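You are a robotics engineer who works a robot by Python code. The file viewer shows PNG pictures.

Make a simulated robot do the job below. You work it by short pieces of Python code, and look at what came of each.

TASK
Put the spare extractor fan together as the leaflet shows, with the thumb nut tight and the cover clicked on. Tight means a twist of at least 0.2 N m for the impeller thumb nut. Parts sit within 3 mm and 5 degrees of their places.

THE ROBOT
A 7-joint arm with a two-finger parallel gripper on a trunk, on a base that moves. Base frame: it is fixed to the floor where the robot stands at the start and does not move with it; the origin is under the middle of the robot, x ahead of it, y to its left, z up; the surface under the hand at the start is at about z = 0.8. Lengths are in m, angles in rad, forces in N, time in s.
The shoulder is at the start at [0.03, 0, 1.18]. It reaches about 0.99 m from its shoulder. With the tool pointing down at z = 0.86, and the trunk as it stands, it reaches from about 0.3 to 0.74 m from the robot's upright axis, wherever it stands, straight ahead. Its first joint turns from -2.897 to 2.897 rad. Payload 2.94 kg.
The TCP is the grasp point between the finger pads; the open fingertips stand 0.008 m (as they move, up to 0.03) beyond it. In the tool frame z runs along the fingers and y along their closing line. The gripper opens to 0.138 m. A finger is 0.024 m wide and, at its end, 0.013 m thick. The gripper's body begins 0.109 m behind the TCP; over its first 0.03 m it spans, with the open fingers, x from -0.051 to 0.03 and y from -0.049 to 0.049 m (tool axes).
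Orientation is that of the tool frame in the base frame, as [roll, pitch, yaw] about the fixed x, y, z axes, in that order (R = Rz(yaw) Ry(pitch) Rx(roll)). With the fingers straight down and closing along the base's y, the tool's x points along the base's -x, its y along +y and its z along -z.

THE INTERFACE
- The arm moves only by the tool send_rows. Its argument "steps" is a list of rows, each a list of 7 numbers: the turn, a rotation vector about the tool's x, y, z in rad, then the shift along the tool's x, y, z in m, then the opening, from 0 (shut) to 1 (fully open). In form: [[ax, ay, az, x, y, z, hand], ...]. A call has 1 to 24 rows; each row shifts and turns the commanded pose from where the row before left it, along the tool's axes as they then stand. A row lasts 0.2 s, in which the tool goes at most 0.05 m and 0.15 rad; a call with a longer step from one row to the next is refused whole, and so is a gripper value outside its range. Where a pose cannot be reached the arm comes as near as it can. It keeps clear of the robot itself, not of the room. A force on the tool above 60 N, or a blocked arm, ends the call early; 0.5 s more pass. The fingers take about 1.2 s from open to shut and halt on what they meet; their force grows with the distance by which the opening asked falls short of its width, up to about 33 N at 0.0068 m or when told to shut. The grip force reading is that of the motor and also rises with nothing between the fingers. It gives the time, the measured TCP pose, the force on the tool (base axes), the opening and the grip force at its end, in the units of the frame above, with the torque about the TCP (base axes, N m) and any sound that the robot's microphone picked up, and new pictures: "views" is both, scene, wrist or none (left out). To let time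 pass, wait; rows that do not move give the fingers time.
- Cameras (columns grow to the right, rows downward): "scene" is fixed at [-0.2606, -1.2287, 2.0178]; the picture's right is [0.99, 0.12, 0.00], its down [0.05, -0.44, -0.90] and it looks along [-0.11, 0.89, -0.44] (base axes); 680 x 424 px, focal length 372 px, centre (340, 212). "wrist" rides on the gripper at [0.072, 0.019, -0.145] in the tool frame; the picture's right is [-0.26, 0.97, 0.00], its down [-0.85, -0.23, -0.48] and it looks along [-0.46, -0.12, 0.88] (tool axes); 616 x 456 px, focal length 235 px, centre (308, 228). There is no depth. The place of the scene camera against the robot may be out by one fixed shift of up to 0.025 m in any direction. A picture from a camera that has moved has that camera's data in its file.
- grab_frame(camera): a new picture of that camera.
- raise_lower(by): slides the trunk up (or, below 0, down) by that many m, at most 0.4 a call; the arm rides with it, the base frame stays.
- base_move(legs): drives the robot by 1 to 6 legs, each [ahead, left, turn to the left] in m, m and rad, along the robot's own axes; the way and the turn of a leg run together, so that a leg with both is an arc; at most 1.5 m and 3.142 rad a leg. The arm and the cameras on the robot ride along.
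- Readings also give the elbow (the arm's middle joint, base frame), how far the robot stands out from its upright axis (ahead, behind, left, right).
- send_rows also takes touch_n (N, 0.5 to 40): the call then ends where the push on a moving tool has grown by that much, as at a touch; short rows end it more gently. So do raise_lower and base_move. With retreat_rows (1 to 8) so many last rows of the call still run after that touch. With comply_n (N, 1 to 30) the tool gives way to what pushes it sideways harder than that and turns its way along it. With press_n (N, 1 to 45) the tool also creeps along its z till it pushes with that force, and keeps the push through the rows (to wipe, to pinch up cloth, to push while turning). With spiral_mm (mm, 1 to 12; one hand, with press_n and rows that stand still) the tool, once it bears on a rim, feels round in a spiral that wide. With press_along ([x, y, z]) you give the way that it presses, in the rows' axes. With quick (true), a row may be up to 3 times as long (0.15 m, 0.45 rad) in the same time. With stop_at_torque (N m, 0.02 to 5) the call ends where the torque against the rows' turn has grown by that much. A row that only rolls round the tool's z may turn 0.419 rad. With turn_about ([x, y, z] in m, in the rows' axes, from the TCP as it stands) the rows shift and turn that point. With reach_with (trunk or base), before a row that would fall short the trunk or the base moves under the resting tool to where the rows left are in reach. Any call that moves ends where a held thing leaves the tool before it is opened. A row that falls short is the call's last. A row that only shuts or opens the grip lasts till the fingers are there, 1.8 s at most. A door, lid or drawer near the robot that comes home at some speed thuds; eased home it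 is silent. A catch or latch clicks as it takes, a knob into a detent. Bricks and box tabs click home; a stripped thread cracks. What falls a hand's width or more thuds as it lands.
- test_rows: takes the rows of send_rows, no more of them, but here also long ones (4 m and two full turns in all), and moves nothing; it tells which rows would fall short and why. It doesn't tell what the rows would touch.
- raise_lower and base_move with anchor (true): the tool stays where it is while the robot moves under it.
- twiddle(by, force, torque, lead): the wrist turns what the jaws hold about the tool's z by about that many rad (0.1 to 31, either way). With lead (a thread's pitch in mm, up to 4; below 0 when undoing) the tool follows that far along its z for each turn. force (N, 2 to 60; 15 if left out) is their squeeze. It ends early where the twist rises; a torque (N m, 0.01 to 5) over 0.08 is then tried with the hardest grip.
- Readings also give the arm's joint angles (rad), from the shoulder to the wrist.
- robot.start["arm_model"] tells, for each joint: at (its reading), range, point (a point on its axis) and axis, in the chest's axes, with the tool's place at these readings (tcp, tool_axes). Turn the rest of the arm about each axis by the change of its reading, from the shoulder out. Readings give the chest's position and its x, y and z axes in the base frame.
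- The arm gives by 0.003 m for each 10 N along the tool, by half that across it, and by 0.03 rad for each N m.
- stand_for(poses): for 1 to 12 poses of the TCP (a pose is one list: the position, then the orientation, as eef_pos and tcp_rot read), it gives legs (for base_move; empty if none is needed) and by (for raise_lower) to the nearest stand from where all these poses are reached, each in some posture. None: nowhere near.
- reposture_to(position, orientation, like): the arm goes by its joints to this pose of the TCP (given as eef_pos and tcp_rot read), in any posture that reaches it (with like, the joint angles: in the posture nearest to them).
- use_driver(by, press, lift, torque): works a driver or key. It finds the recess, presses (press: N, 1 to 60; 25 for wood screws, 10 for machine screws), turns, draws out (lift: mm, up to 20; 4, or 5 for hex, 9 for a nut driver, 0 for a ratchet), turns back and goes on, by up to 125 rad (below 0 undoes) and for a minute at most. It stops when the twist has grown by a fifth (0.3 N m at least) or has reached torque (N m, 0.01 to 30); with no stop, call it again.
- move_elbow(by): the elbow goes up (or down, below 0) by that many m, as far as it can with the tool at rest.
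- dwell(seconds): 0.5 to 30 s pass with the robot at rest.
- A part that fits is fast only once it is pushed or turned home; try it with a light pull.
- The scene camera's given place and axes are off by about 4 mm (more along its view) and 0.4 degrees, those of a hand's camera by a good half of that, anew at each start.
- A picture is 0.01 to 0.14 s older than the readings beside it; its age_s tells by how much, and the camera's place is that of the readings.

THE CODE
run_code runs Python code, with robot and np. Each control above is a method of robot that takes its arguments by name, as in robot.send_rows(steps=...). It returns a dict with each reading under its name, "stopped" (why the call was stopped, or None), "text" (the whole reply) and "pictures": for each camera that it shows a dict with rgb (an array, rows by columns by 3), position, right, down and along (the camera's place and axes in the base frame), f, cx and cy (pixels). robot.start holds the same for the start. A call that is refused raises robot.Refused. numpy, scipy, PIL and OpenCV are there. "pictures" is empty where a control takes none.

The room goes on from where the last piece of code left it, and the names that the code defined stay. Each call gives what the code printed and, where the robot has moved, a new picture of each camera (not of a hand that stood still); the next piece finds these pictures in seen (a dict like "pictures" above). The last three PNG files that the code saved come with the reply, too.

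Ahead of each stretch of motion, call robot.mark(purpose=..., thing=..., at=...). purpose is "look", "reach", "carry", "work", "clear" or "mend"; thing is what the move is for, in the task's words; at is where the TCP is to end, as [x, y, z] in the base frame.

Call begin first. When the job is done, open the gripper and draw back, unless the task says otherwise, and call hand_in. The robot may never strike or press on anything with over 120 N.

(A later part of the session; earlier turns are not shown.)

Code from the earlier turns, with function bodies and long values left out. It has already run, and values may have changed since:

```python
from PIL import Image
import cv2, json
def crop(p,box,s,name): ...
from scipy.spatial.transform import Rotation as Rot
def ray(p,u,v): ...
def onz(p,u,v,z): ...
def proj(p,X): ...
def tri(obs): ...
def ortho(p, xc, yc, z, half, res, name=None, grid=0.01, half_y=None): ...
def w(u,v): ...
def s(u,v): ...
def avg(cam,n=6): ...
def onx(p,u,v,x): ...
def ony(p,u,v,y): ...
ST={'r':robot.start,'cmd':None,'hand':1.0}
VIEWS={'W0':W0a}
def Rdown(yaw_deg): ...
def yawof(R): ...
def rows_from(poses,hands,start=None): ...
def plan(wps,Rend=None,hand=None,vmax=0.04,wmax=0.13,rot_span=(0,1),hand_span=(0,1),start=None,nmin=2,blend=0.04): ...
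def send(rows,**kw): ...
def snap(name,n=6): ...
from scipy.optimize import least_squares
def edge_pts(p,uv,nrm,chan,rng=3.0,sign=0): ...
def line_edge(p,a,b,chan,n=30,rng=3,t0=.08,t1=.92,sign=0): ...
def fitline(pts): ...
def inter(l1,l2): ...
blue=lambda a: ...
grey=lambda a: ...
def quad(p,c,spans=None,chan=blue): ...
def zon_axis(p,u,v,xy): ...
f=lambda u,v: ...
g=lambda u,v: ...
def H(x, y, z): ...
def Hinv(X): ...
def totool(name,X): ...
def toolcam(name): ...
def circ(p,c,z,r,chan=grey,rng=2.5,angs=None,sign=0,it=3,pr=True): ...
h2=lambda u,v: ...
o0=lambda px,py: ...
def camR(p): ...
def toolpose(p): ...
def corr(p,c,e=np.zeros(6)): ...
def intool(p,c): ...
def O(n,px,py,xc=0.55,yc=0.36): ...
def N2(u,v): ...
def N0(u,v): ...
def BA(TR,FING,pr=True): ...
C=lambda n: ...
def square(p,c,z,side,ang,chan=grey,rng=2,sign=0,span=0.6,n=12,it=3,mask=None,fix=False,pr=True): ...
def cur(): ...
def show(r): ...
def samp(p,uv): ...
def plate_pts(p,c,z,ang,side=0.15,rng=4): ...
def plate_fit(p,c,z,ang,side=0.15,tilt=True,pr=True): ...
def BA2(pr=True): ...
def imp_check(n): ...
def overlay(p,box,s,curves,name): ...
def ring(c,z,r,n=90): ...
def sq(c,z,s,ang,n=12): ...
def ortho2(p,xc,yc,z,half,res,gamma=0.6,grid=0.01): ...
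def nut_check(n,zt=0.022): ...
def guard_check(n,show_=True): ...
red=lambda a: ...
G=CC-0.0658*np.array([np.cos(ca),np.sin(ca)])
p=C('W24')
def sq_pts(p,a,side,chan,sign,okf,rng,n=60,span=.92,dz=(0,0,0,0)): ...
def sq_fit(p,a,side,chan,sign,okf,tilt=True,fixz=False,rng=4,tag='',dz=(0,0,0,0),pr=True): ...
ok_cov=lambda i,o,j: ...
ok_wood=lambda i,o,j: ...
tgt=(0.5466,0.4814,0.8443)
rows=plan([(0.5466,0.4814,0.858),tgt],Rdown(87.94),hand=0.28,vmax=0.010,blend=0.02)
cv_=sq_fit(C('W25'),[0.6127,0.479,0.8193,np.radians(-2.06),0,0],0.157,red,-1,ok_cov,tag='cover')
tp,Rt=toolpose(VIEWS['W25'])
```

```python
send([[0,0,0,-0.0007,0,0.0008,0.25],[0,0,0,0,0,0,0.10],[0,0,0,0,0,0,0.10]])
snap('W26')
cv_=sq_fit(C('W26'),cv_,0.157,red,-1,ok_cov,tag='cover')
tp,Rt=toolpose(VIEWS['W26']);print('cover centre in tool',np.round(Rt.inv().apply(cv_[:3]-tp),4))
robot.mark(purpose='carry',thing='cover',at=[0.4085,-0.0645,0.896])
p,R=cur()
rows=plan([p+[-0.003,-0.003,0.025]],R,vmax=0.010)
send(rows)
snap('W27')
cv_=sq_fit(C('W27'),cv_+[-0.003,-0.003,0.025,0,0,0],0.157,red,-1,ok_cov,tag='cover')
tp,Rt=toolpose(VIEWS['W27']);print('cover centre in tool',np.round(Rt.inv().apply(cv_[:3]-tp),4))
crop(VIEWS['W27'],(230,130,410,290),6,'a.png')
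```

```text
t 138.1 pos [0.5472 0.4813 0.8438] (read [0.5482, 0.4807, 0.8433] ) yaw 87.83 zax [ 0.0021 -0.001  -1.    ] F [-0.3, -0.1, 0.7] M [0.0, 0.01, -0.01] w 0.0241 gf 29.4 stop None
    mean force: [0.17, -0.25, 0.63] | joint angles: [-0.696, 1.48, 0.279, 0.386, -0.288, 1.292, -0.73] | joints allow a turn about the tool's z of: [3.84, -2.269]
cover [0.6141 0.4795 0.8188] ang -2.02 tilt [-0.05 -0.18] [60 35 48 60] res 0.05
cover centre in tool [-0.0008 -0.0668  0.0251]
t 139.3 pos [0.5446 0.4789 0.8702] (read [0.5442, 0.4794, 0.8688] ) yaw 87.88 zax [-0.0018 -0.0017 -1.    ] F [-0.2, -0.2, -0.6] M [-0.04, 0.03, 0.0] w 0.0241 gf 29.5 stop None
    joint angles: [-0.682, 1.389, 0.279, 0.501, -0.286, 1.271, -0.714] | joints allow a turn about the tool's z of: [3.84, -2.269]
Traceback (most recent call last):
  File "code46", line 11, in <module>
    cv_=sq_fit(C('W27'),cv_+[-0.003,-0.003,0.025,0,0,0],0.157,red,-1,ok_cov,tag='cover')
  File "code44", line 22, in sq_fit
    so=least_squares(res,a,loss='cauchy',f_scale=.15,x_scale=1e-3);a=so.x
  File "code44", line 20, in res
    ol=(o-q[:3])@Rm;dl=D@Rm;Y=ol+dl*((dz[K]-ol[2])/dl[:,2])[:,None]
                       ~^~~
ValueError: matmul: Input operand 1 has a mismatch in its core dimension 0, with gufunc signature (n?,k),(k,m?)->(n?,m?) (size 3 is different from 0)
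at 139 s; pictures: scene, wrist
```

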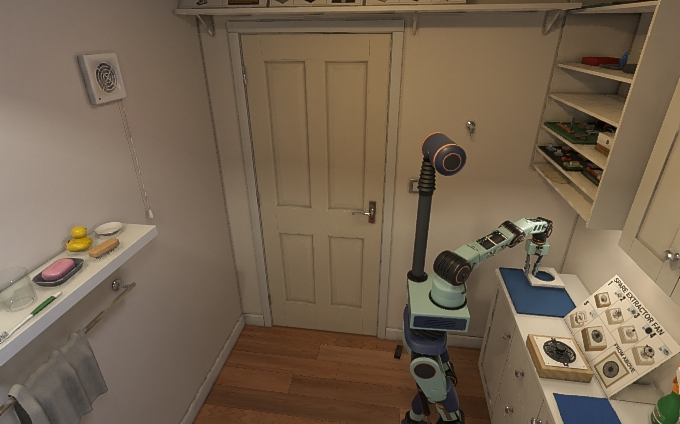

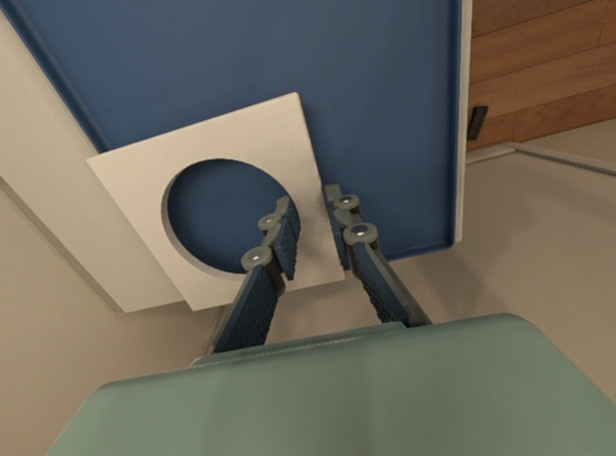

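```python
def incam(n_from,a,n_to):
    t0,R0=toolpose(VIEWS[n_from]);t1,R1=toolpose(VIEWS[n_to])
    Rm=Rot.from_rotvec([a[4],a[5],0])*Rot.from_euler('z',a[3]);D=R1*R0.inv();Rn=D*Rm
    zc=Rn.apply([0,0,1]);tl=np.cross([0,0,1],zc);yw=(Rot.from_rotvec(tl).inv()*Rn).as_rotvec()[2]
    return np.r_[t1+D.apply(a[:3]-t0),yw,tl[:2]]
cov26=sq_fit(C('W26'),[0.6141,0.4795,0.8188,np.radians(-2.02),0,0],0.157,red,-1,ok_cov,tag='cover')
ok_any=lambda i,o,j:(i[:,0]>100)&(i[:,0]/i[:,1]>1.05)&(i[:,0]-o[:,0]>8)
g_=incam('W26',cov26,'W27');print('expected',np.round(g_[:3],4),np.round(np.degrees(g_[3:]),2))
cv_=sq_fit(C('W27'),g_,0.157,red,-1,ok_any,tag='cover',rng=2.5)
A=crop(VIEWS['W26'],(70,80,370,320),2.5,'a.png');B=crop(VIEWS['W27'],(70,80,370,320),2.5,'a.png')
Image.fromarray(np.hstack([A,B])).save('a.png')
```

```text
cover [0.6141 0.4795 0.8188] ang -2.02 tilt [-0.05 -0.18] [60 35 48 60] res 0.05
expected [0.6114 0.4772 0.845 ] [-1.97 -0.08  0.04]
cover [0.6113 0.4772 0.8445] ang -1.95 tilt [-0.07  0.05] [60 39 60 60] res 0.05
at 139 s; pictures: a.png
```

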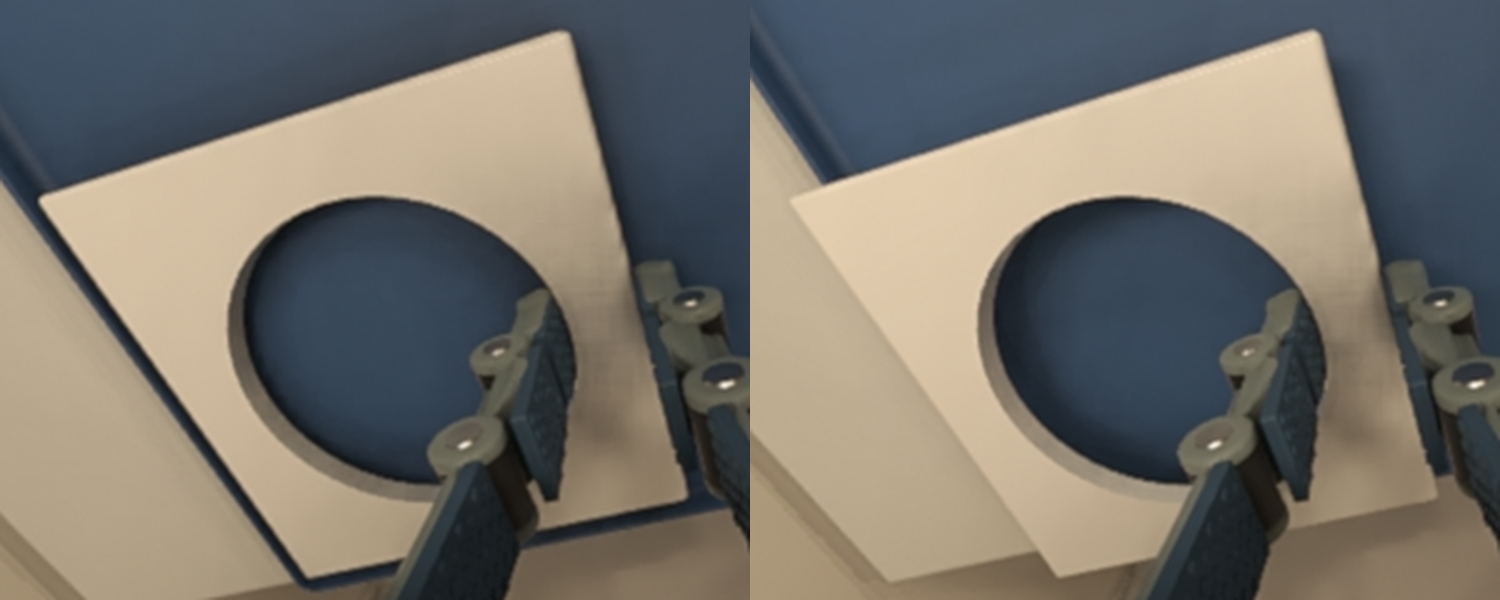

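```python
cov26=sq_fit(C('W26'),cov26,0.157,red,-1,ok_cov,tag='cover',dz=(0,0,-0.017,0))
cov27=sq_fit(C('W27'),cv_,0.157,red,-1,ok_any,tag='cover',rng=2.5,dz=(0,0,-0.017,0))
for side in(0.156,0.157,0.158): sq_fit(C('W25'),cov26,side,red,-1,ok_cov,tag='cover25 %.3f'%side,dz=(0,0,-0.017,0))
circ(C('W26'),cov26,cov26[2],0.055,chan=red,angs=np.r_[-110:-170:-3,-20:-100:-3,10:60:3],sign=1)
tp,Rt=toolpose(VIEWS['W27']);ct=Rt.inv().apply(cov27[:3]-tp);dyaw=yawof(Rt)-np.degrees(cov27[3]);print(ct,dyaw)
Rg=Rdown(-1.76+dyaw);T=np.array([0.4747,-0.0663,0.89])-Rg.apply(ct);T[2]=0.918;print(T)
rows=plan([(0.53,0.47,0.95),(0.42,0.31,0.955),(T[0],T[1],0.955),T],Rg,vmax=0.036,blend=0.05)
print(len(rows),robot.test_rows(steps=rows[:24])['text']);send(rows)
snap('W28');p=C('W28')
crop(p,(30,50,400,350),3.6,'a.png')
```

```text
cover [0.6145 0.4795 0.8186] ang -1.95 tilt [ 0.07 -0.04] [60 35 47 60] res 0.03
cover [0.6117 0.4772 0.8442] ang -1.88 tilt [0.06 0.18] [60 39 60 60] res 0.07
cover25 0.156 [0.6143 0.4786 0.819 ] ang -2.02 tilt [0.13 0.1 ] [60 37 60 60] res 0.05
cover25 0.157 [0.6148 0.479  0.8179] ang -2.02 tilt [0.13 0.1 ] [60 37 60 60] res 0.04
cover25 0.158 [0.6154 0.4795 0.8168] ang -2.02 tilt [0.13 0.1 ] [60 37 60 60] res 0.04
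circle z 0.818575334054634 [0.6148 0.4801] dia 0.1120 med res mm 0.05
[-0.00083379 -0.06715363  0.02589045] 89.76322478117297
[ 0.4075581  -0.06479343  0.918     ]
21 every row is in reach
t 144.1 pos [ 0.41   -0.066   0.9157] (read [0.4101, -0.0661, 0.9141] ) yaw 87.99 zax [ 0.0061  0.0011 -1.    ] F [-0.1, 0.1, -0.7] M [0.0, 0.02, 0.01] w 0.0237 gf 29.5 stop None
    joint angles: [0.387, 0.494, 0.243, 2.196, -0.248, 0.473, -1.487] | joints allow a turn about the tool's z of: [5.76, -2.269]
at 144 s; pictures: scene, wrist, a.png
```

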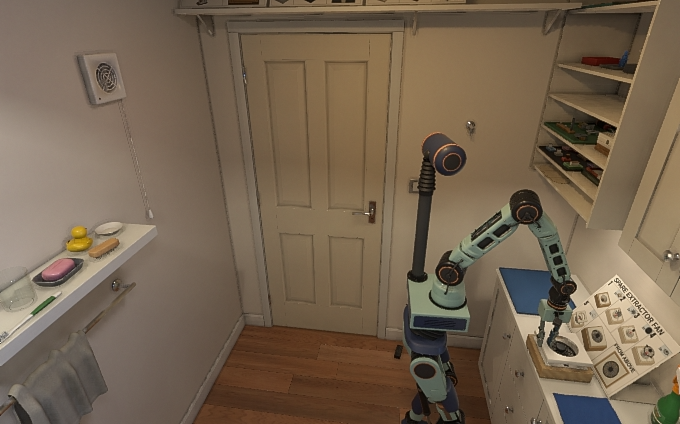

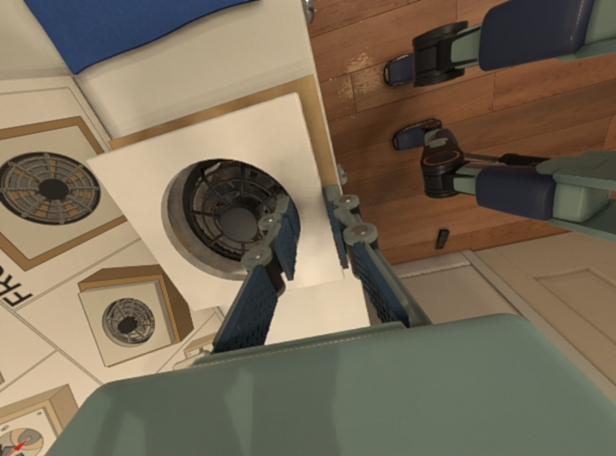

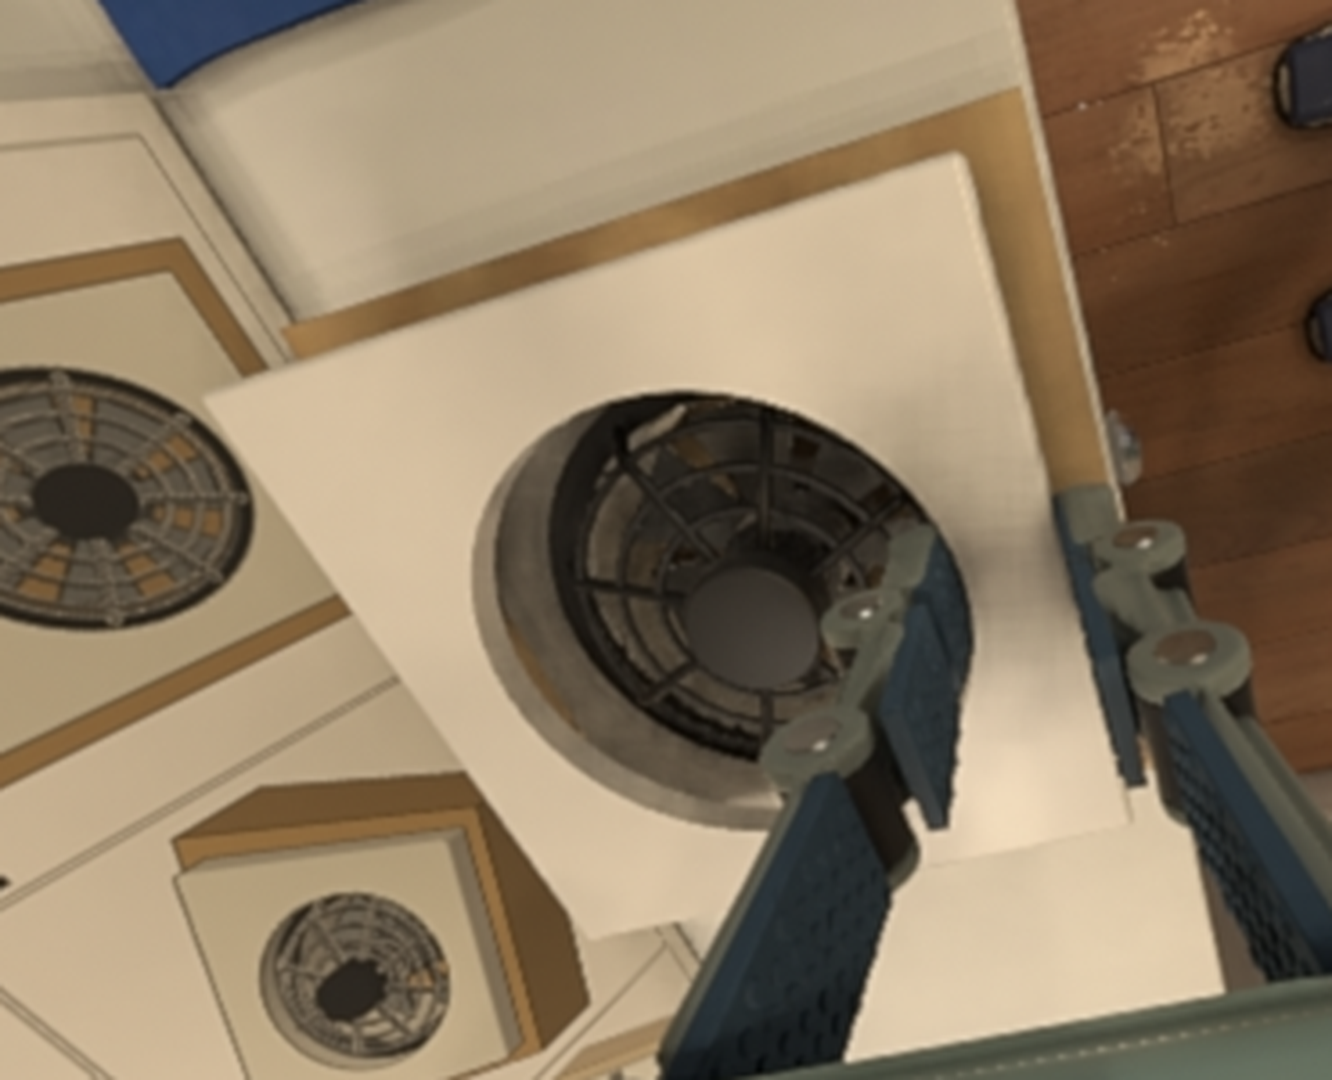

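```python
iswood=lambda c:(c[:,2]/c[:,0]<0.64)&(c[:,0]>90)&(c[:,1]/c[:,0]<0.88)&(c[:,1]/c[:,0]>0.68)
iswhite=lambda c:(c[:,2]/c[:,0]>0.68)&(c[:,0]>110)
yel=lambda a:a[...,2]/(a[...,0]+1)*200
def cov_check(n,w0=(0.4747,-0.0663,0.850),pic=True,held=True,c0=None):
    p=C(n);tp,Rt=toolpose(VIEWS[n])
    # the wood: right edge, near edge, bit of far edge
    def okw(i,o,j): return iswood(i)&(o[:,2]/o[:,0]>0.66)&(j!=1)
    a=np.r_[w0,np.radians(-1.76),0,0]
    for it in range(3):
        uv,K=sq_pts(p,a,0.18,blue,1,okw,4 if it==0 else 2,n=120,span=.985)
        Y0=np.array([onz(p,*u,a[2]) for u in uv])
        keep=(K==3)|(K==2)|((K==0)&(Y0[:,1]<a[1]-0.07));uv=uv[keep];K=K[keep]
        def res(q):
            Y=np.array([onz(p,*u,q[2]) for u in uv])-q[:3];b=q[3]+K*np.pi/2
            return np.r_[(Y[:,0]*np.cos(b)+Y[:,1]*np.sin(b)-0.09)*1000,(q[2]-w0[2])*100]
        so=least_squares(res,a[:4],loss='cauchy',f_scale=.2,x_scale=1e-3);a[:4]=so.x
    print('wood',np.round(a[:3],4),'%.2f'%np.degrees(a[3]),np.bincount(K,minlength=4),'res %.2f'%np.median(np.abs(so.fun)));uvw=uv
    g=incam('W27',cov27,n) if c0 is None else np.array(c0,float)
    def okc(i,o,j): return iswhite(i)&iswood(o)
    uv,K=sq_pts(p,g,0.157,blue,-1,okc,3,n=80,span=.97,dz=(0,0,-0.017,0))
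    Rw=Rot.from_euler('z',a[3]);Rc=Rot.from_rotvec([g[4],g[5],0])*Rot.from_euler('z',g[3])
    for j,dz in((3,0),(2,-0.017)):
        o=p['position'];nn=Rc.apply([0,0,1]);P0=g[:3]+nn*dz
        Y=np.array([o+d*((P0-o)@nn)/(d@nn) for d in [ray(p,*u)[1] for u in uv[K==j]]]);Y=Rw.inv().apply(Y-a[:3])
        if j==3: k=np.polyfit(Y[:,0],Y[:,1],1);print(' right edge: offset y mm %.2f, turn %.2f'%((k[1]+0.0785)*1e3,np.degrees(k[0])),len(Y));ty=k
        else: print(' near edge: offset x mm %.2f at y %.3f'%((np.median(Y[:,0])+0.0785+ty[0]*np.median(Y[:,1]))*1e3,np.median(Y[:,1])),len(Y))
    print(' by the grip: offset mm',np.round(Rw.inv().apply(g[:3]-a[:3])*1e3,2),'turn %.2f'%np.degrees(g[3]-a[3]),'tilt',np.round(np.degrees(g[4:]),2),'skirt over plate mm %.1f'%((g[2]-0.017-a[2]-0.004)*1e3))
    if pic:
        box=np.array((70,60,370,330));s=4;im=np.array(crop(p,tuple(box),s,'a.png'))
        for U,col in((uvw,(255,0,0)),(uv,(0,0,255))):
            for u in (U+.5-box[:2])*s: cv2.circle(im,(int(u[0]),int(u[1])),1,col,-1)
        Image.fromarray(im).save('a.png')
    return a,g
wv,g=cov_check('W28')
circ(C('W28'),wv,0.880,0.016,angs=np.r_[-90:110:5],sign=-1)
circ(C('W28'),wv,0.857,0.0578,angs=np.r_[-25:65:3],sign=1)
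circ(C('W28'),g,g[2],0.056,chan=red,angs=np.r_[-110:-170:-3,-20:-100:-3,10:60:3],sign=1)
```

```text
wood [ 0.4751 -0.0648  0.8509] -1.72 [  5   0  57 120] res 0.04
 right edge: offset y mm -2.49, turn -0.04 73
 near edge: offset x mm 2.42 at y -0.046 35
 by the grip: offset mm [ 2.3  -2.69 39.35] turn -0.05 tilt [ 0.22 -0.28] skirt over plate mm 18.3
circle z 0.88 [ 0.4763 -0.0632] dia 0.0318 med res mm 0.26
circle z 0.857 [ 0.4768 -0.0638] dia 0.1154 med res mm 0.06
circle z 0.8902324981209851 [ 0.4781 -0.0667] dia 0.1125 med res mm 0.04
at 144 s; pictures: a.png
```

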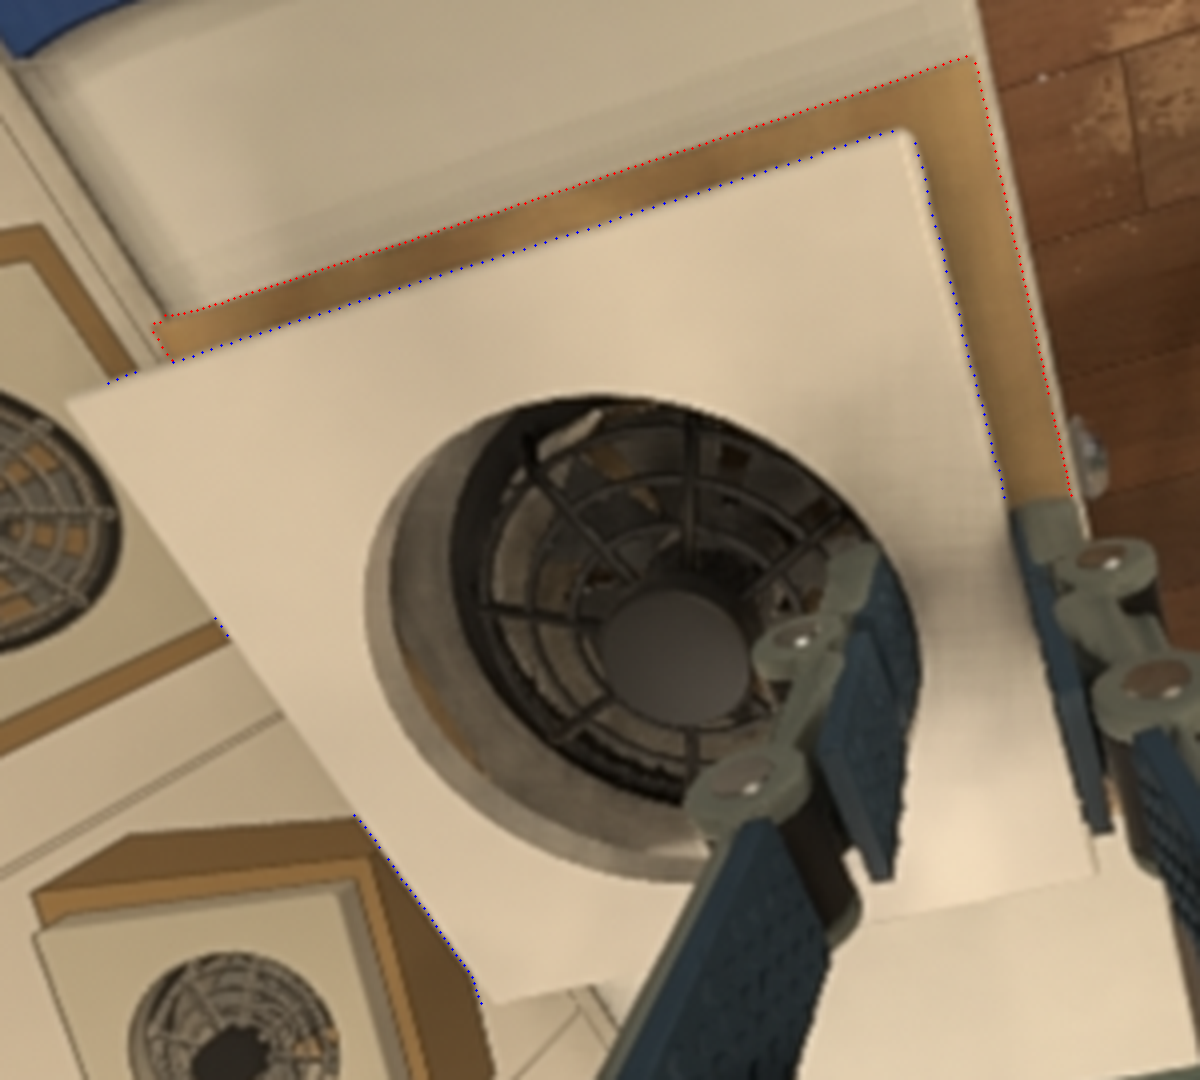

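```python
p,R=cur()
Rn=Rot.from_rotvec(np.radians([-0.2,0.5,0.04]))*R
rows=plan([p+[-0.0021,0.0026,-0.0125]],Rn,vmax=0.006)
send(rows)
snap('W29');wv,g=cov_check('W29')
```

```text
t 145.1 pos [ 0.4063 -0.063   0.9012] (read [0.4078, -0.0622, 0.9012] ) yaw 88.20 zax [-3.6e-03 -3.0e-04 -1.0e+00] F [-0.4, -0.3, -1.3] M [0.02, 0.02, 0.03] w 0.0237 gf 28.9 stop None
    joint angles: [0.365, 0.527, 0.229, 2.197, -0.264, 0.445, -1.468] | joints allow a turn about the tool's z of: [5.76, -2.269]
wood [ 0.4738 -0.0652  0.8509] -1.73 [  8   0  61 119] res 0.04
 right edge: offset y mm 1.04, turn 0.20 67
 near edge: offset x mm -0.42 at y -0.047 31
 by the grip: offset mm [-0.4   0.89 24.16] turn 0.17 tilt [0.14 0.28] skirt over plate mm 3.2
at 145 s; pictures: scene, wrist, a.png
```

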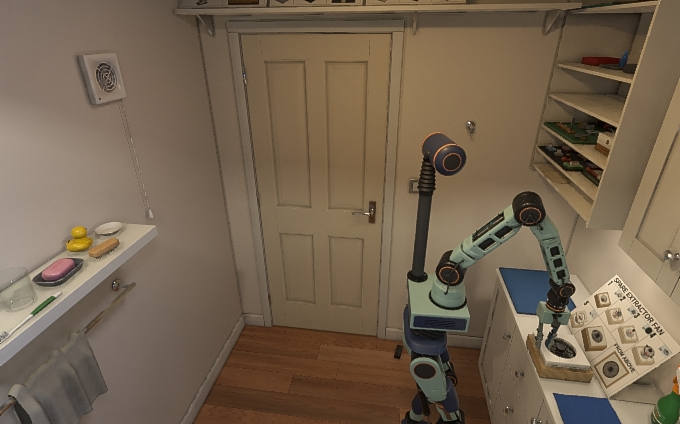

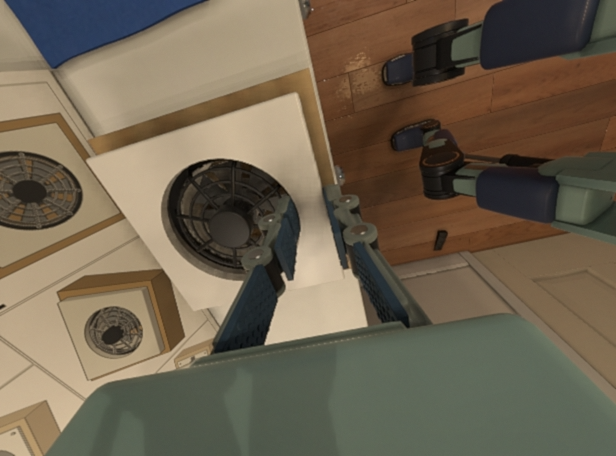

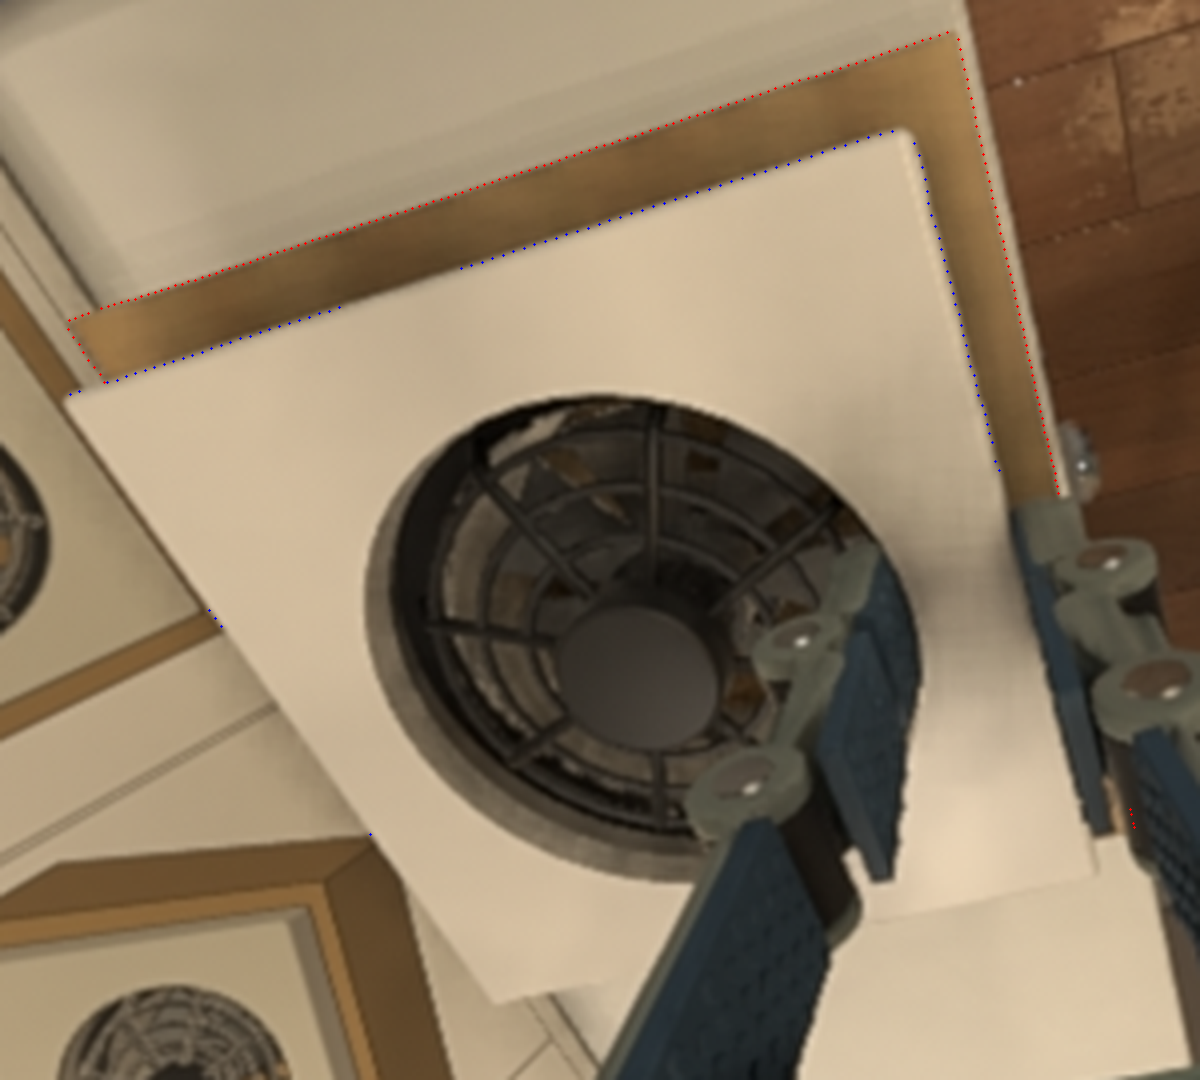

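```python
p,R=cur()
d=R.inv().apply([0.0004,-0.0009,-0.0008]);rv=R.inv().apply(np.radians([0,0,-0.12]));d3=R.inv().apply([0,0,-0.0012])
send([[*rv,*d,.10]]+[[0,0,0,*d3,.10]]*6,touch_n=2.5)
snap('W30');wv,g=cov_check('W30')
```

```text
t 147.0 pos [ 0.4064 -0.0639  0.8931] (read [0.4075, -0.0631, 0.8937] ) yaw 88.30 zax [-9.e-04 -9.e-04 -1.e+00] F [0.3, -0.1, 1.0] M [-0.03, 0.0, -0.02] w 0.0237 gf 29.3 stop None
    joint angles: [0.361, 0.545, 0.22, 2.197, -0.272, 0.428, -1.463] | joints allow a turn about the tool's z of: [5.76, -2.269]
wood [ 0.4735 -0.0652  0.8482] -1.67 [  8   0  55 119] res 0.04
 right edge: offset y mm 0.20, turn 0.24 65
 near edge: offset x mm 0.04 at y -0.048 30
 by the grip: offset mm [-1.000e-02  6.000e-02  1.895e+01] turn 0.21 tilt [0.1  0.13] skirt over plate mm -2.0
at 147 s; pictures: scene, wrist, a.png
```

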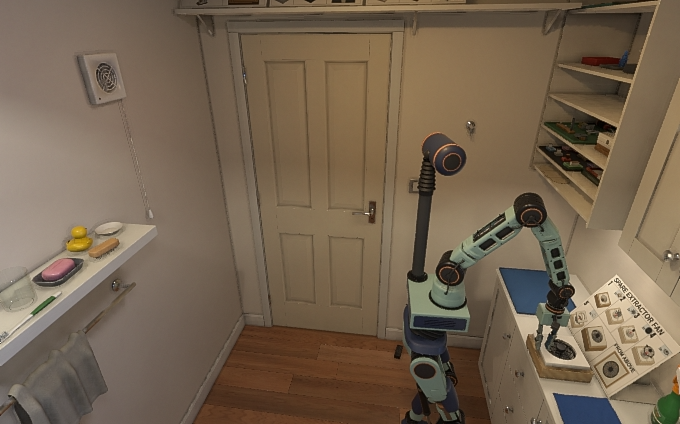

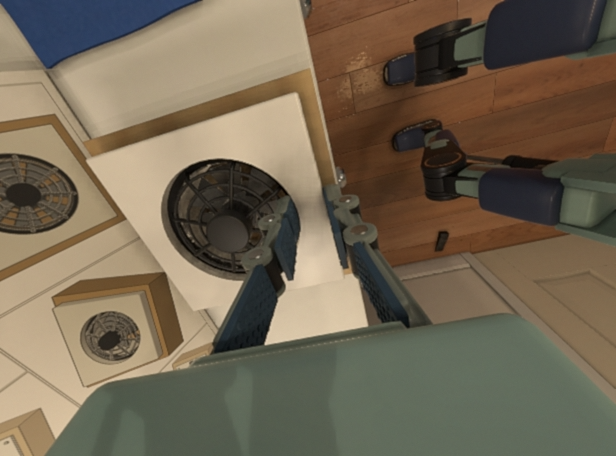

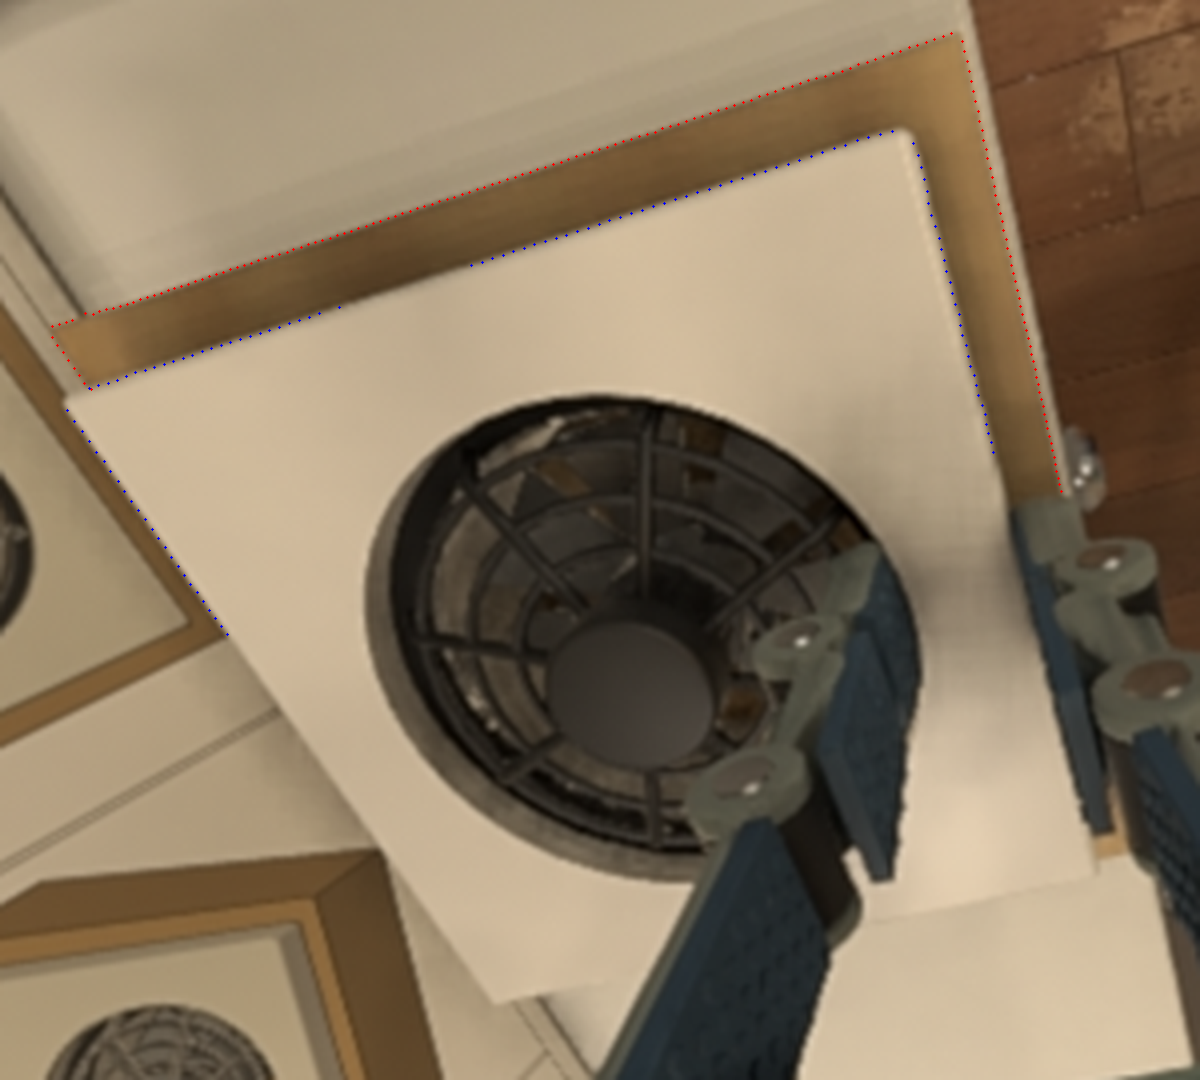

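```python
robot.mark(purpose='clear',thing='cover',at=[0.408,-0.0645,0.925])
send([[0,0,0,0,0,-0.0012,.20],[0,0,0,0,0,0,.23]])
snap('W31');wv31,g31=cov_check('W31',pic=False)
p,R=cur()
ctr=p+(wv31[:3]-toolpose(VIEWS['W31'])[0]);print(ctr)
robot.mark(purpose='reach',thing='cover',at=[ctr[0],ctr[1],0.884])
rows=plan([p+[0,0,0.034],(ctr[0],ctr[1],p[2]+0.03),(ctr[0],ctr[1],0.892)],Rdown(88.24),hand=0.875,hand_span=(0.17,0.7),vmax=0.014,blend=0.02)
print(len(rows),np.round(np.array(rows)[:,6],2),robot.test_rows(steps=rows)['text']);send(rows)
snap('W32');crop(VIEWS['W32'],(130,40,490,330),3.6,'a.png')
```

```text
t 147.5 pos [ 0.4056 -0.064   0.8946] (read [0.4073, -0.0634, 0.895] ) yaw 88.21 zax [-5.e-03  3.e-04 -1.e+00] F [-1.9, -0.2, -1.0] M [0.02, 0.02, 0.02] w 0.0319 gf 0.0 stop None
    joint angles: [0.361, 0.541, 0.222, 2.197, -0.272, 0.431, -1.464] | joints allow a turn about the tool's z of: [5.76, -2.269]
wood [ 0.4735 -0.0653  0.8487] -1.75 [  8   0  61 119] res 0.04
 right edge: offset y mm 0.38, turn 0.01 62
 near edge: offset x mm -0.40 at y -0.033 46
 by the grip: offset mm [-0.88  0.06 19.69] turn 0.19 tilt [0.17 0.36] skirt over plate mm -1.3
[ 0.47351261 -0.06532119  0.84869787]
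11 [0.23 0.23 0.3  0.43 0.57 0.7  0.83 0.88 0.88 0.88 0.88] every row is in reach
t 150.0 pos [ 0.4789 -0.0643  0.8965] (read [0.4795, -0.0648, 0.8966] ) yaw 88.25 zax [ 2.060e-02  2.000e-04 -9.998e-01] F [2.1, 0.4, 8.4] M [-0.04, -0.56, -0.01] w 0.122 gf 4.3 stop None
    joint angles: [0.34, 0.648, 0.236, 1.97, -0.271, 0.536, -1.461] | joints allow a turn about the tool's z of: [5.585, -2.269]
at 150 s; pictures: scene, wrist, a.png
```

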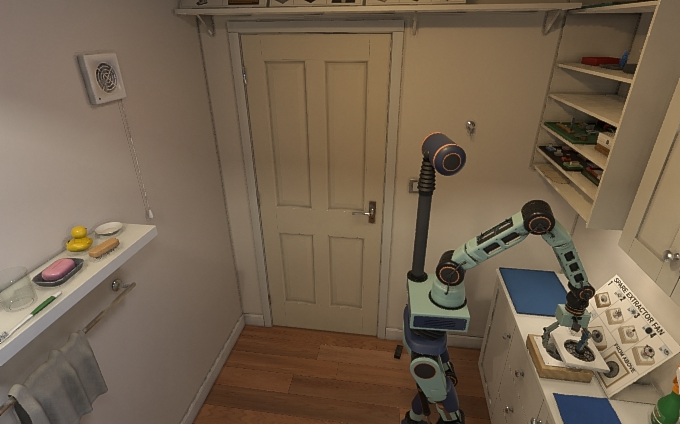

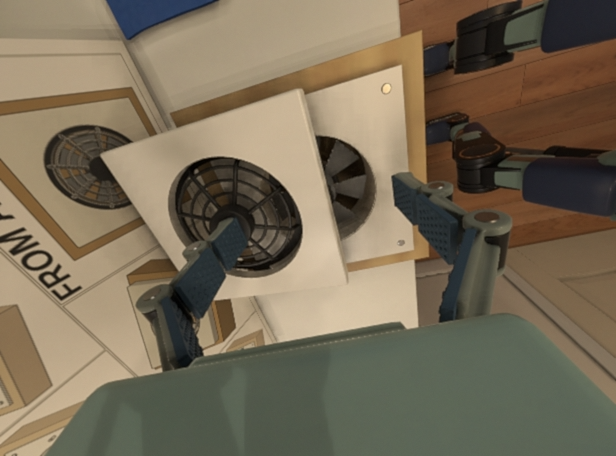

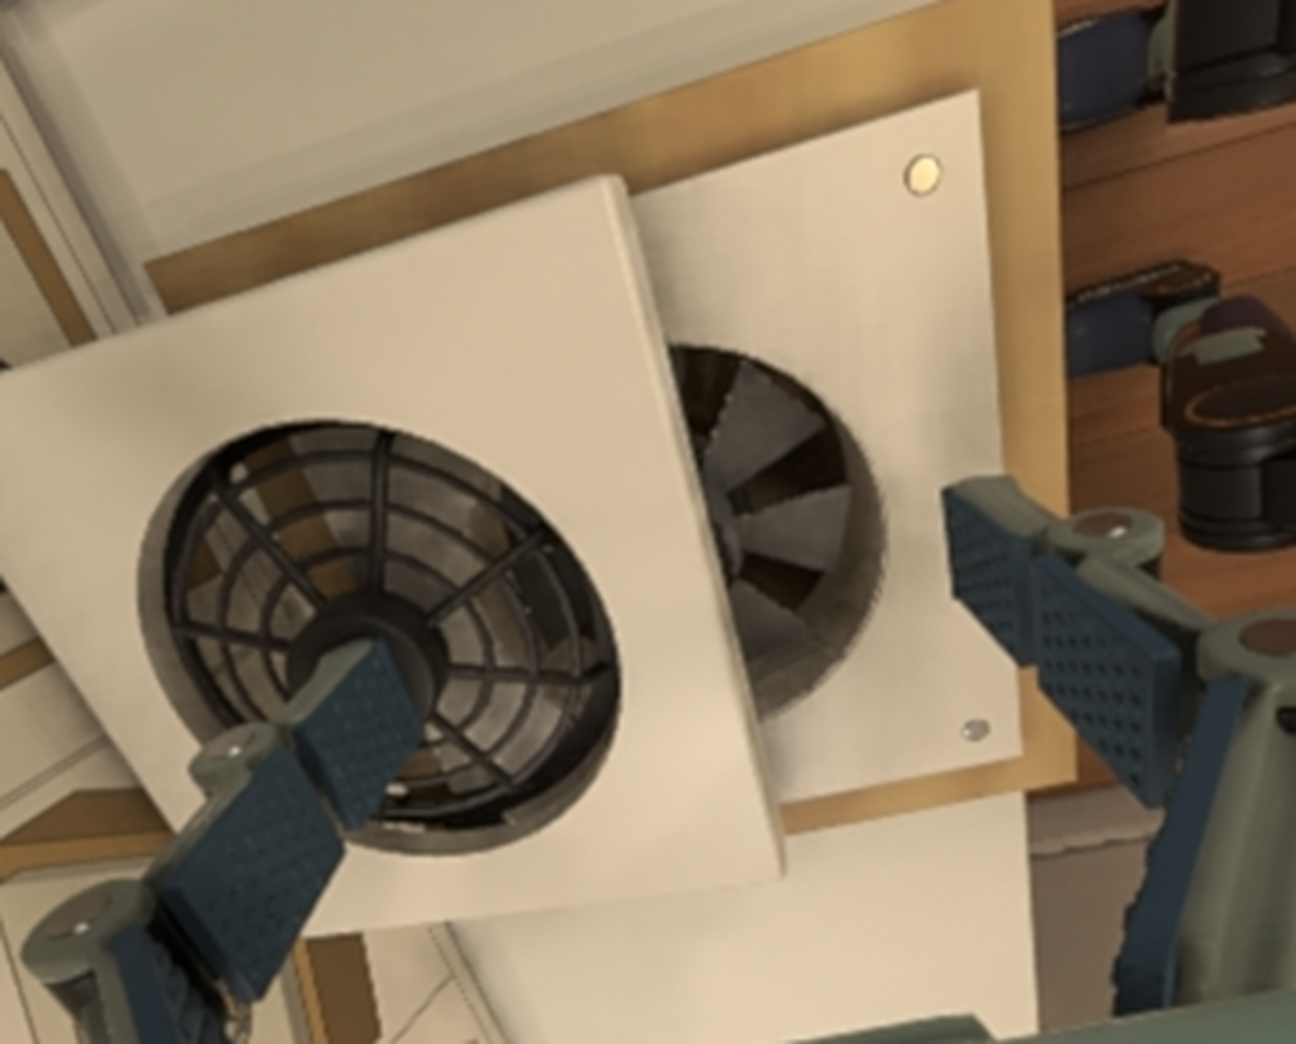

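```python
S2=avg('scene');crop(S2,(510,290,640,400),9,'b.png')
crop(VIEWS['W31'],(150,130,390,300),5.5,'c.png')
p=C('W32')
a32=plate_fit(p,(0.4745,-0.0655),0.854,-1.8,tilt=False)
cs=np.array([(611,174),(786,878),(-100,408)])/3.6+[130,40]-.5;cs[2]=(101.5,154)
Xm=np.array([(-.0785,-.0785,0),(-.0785,.0785,0),(.0785,-.0785,0)])
def res(q):
    Rm=Rot.from_rotvec([q[4],q[5],0])*Rot.from_euler('z',q[3]);return np.r_[(proj(p,q[:3]+Rm.apply(Xm))-cs).ravel(),q[4:]*5]
so=least_squares(res,[0.54,-0.065,0.875,0,0,0],x_scale=1e-3);print(so.x,np.degrees(so.x[3:]))
ok_w=lambda i,o,j:iswhite(i)&(np.abs(i[:,2]-o[:,2])>10)
cv32=sq_fit(p,so.x,0.157,blue,0,ok_w,rng=2.5,tag='cover')
Rm=Rot.from_rotvec([cv32[4],cv32[5],0])*Rot.from_euler('z',cv32[3])
L=lambda X:cv32[:3]+Rm.apply(X)
overlay(p,(70,40,440,330),3.6,[(L(sq((0,0),0,.157,0,40)),(255,0,0)),(L(ring((0,0),0,.056)),(255,0,0)),(L(sq((0,0),-.017,.157,0,40)),(0,0,255)),(L(ring((0,0),0.012,.0165)),(0,255,0)),(sq(a32,a32[2],.15,a32[3],40),(0,255,255))],'a.png')
```

```text
plate [ 0.474  -0.0643  0.8533] ang -1.77 tilt [0. 0.] [ 0 21 32 22] res 0.04
[ 0.54420101 -0.0661366   0.86945811 -0.02293444  0.06580176  0.05365483] [-1.31404639  3.77016322  3.07419545]
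cover [ 0.544  -0.0663  0.8717] ang -1.55 tilt [0.12 6.19] [45 27 60 60] res 0.11
at 150 s; pictures: b.png, c.png, a.png
```

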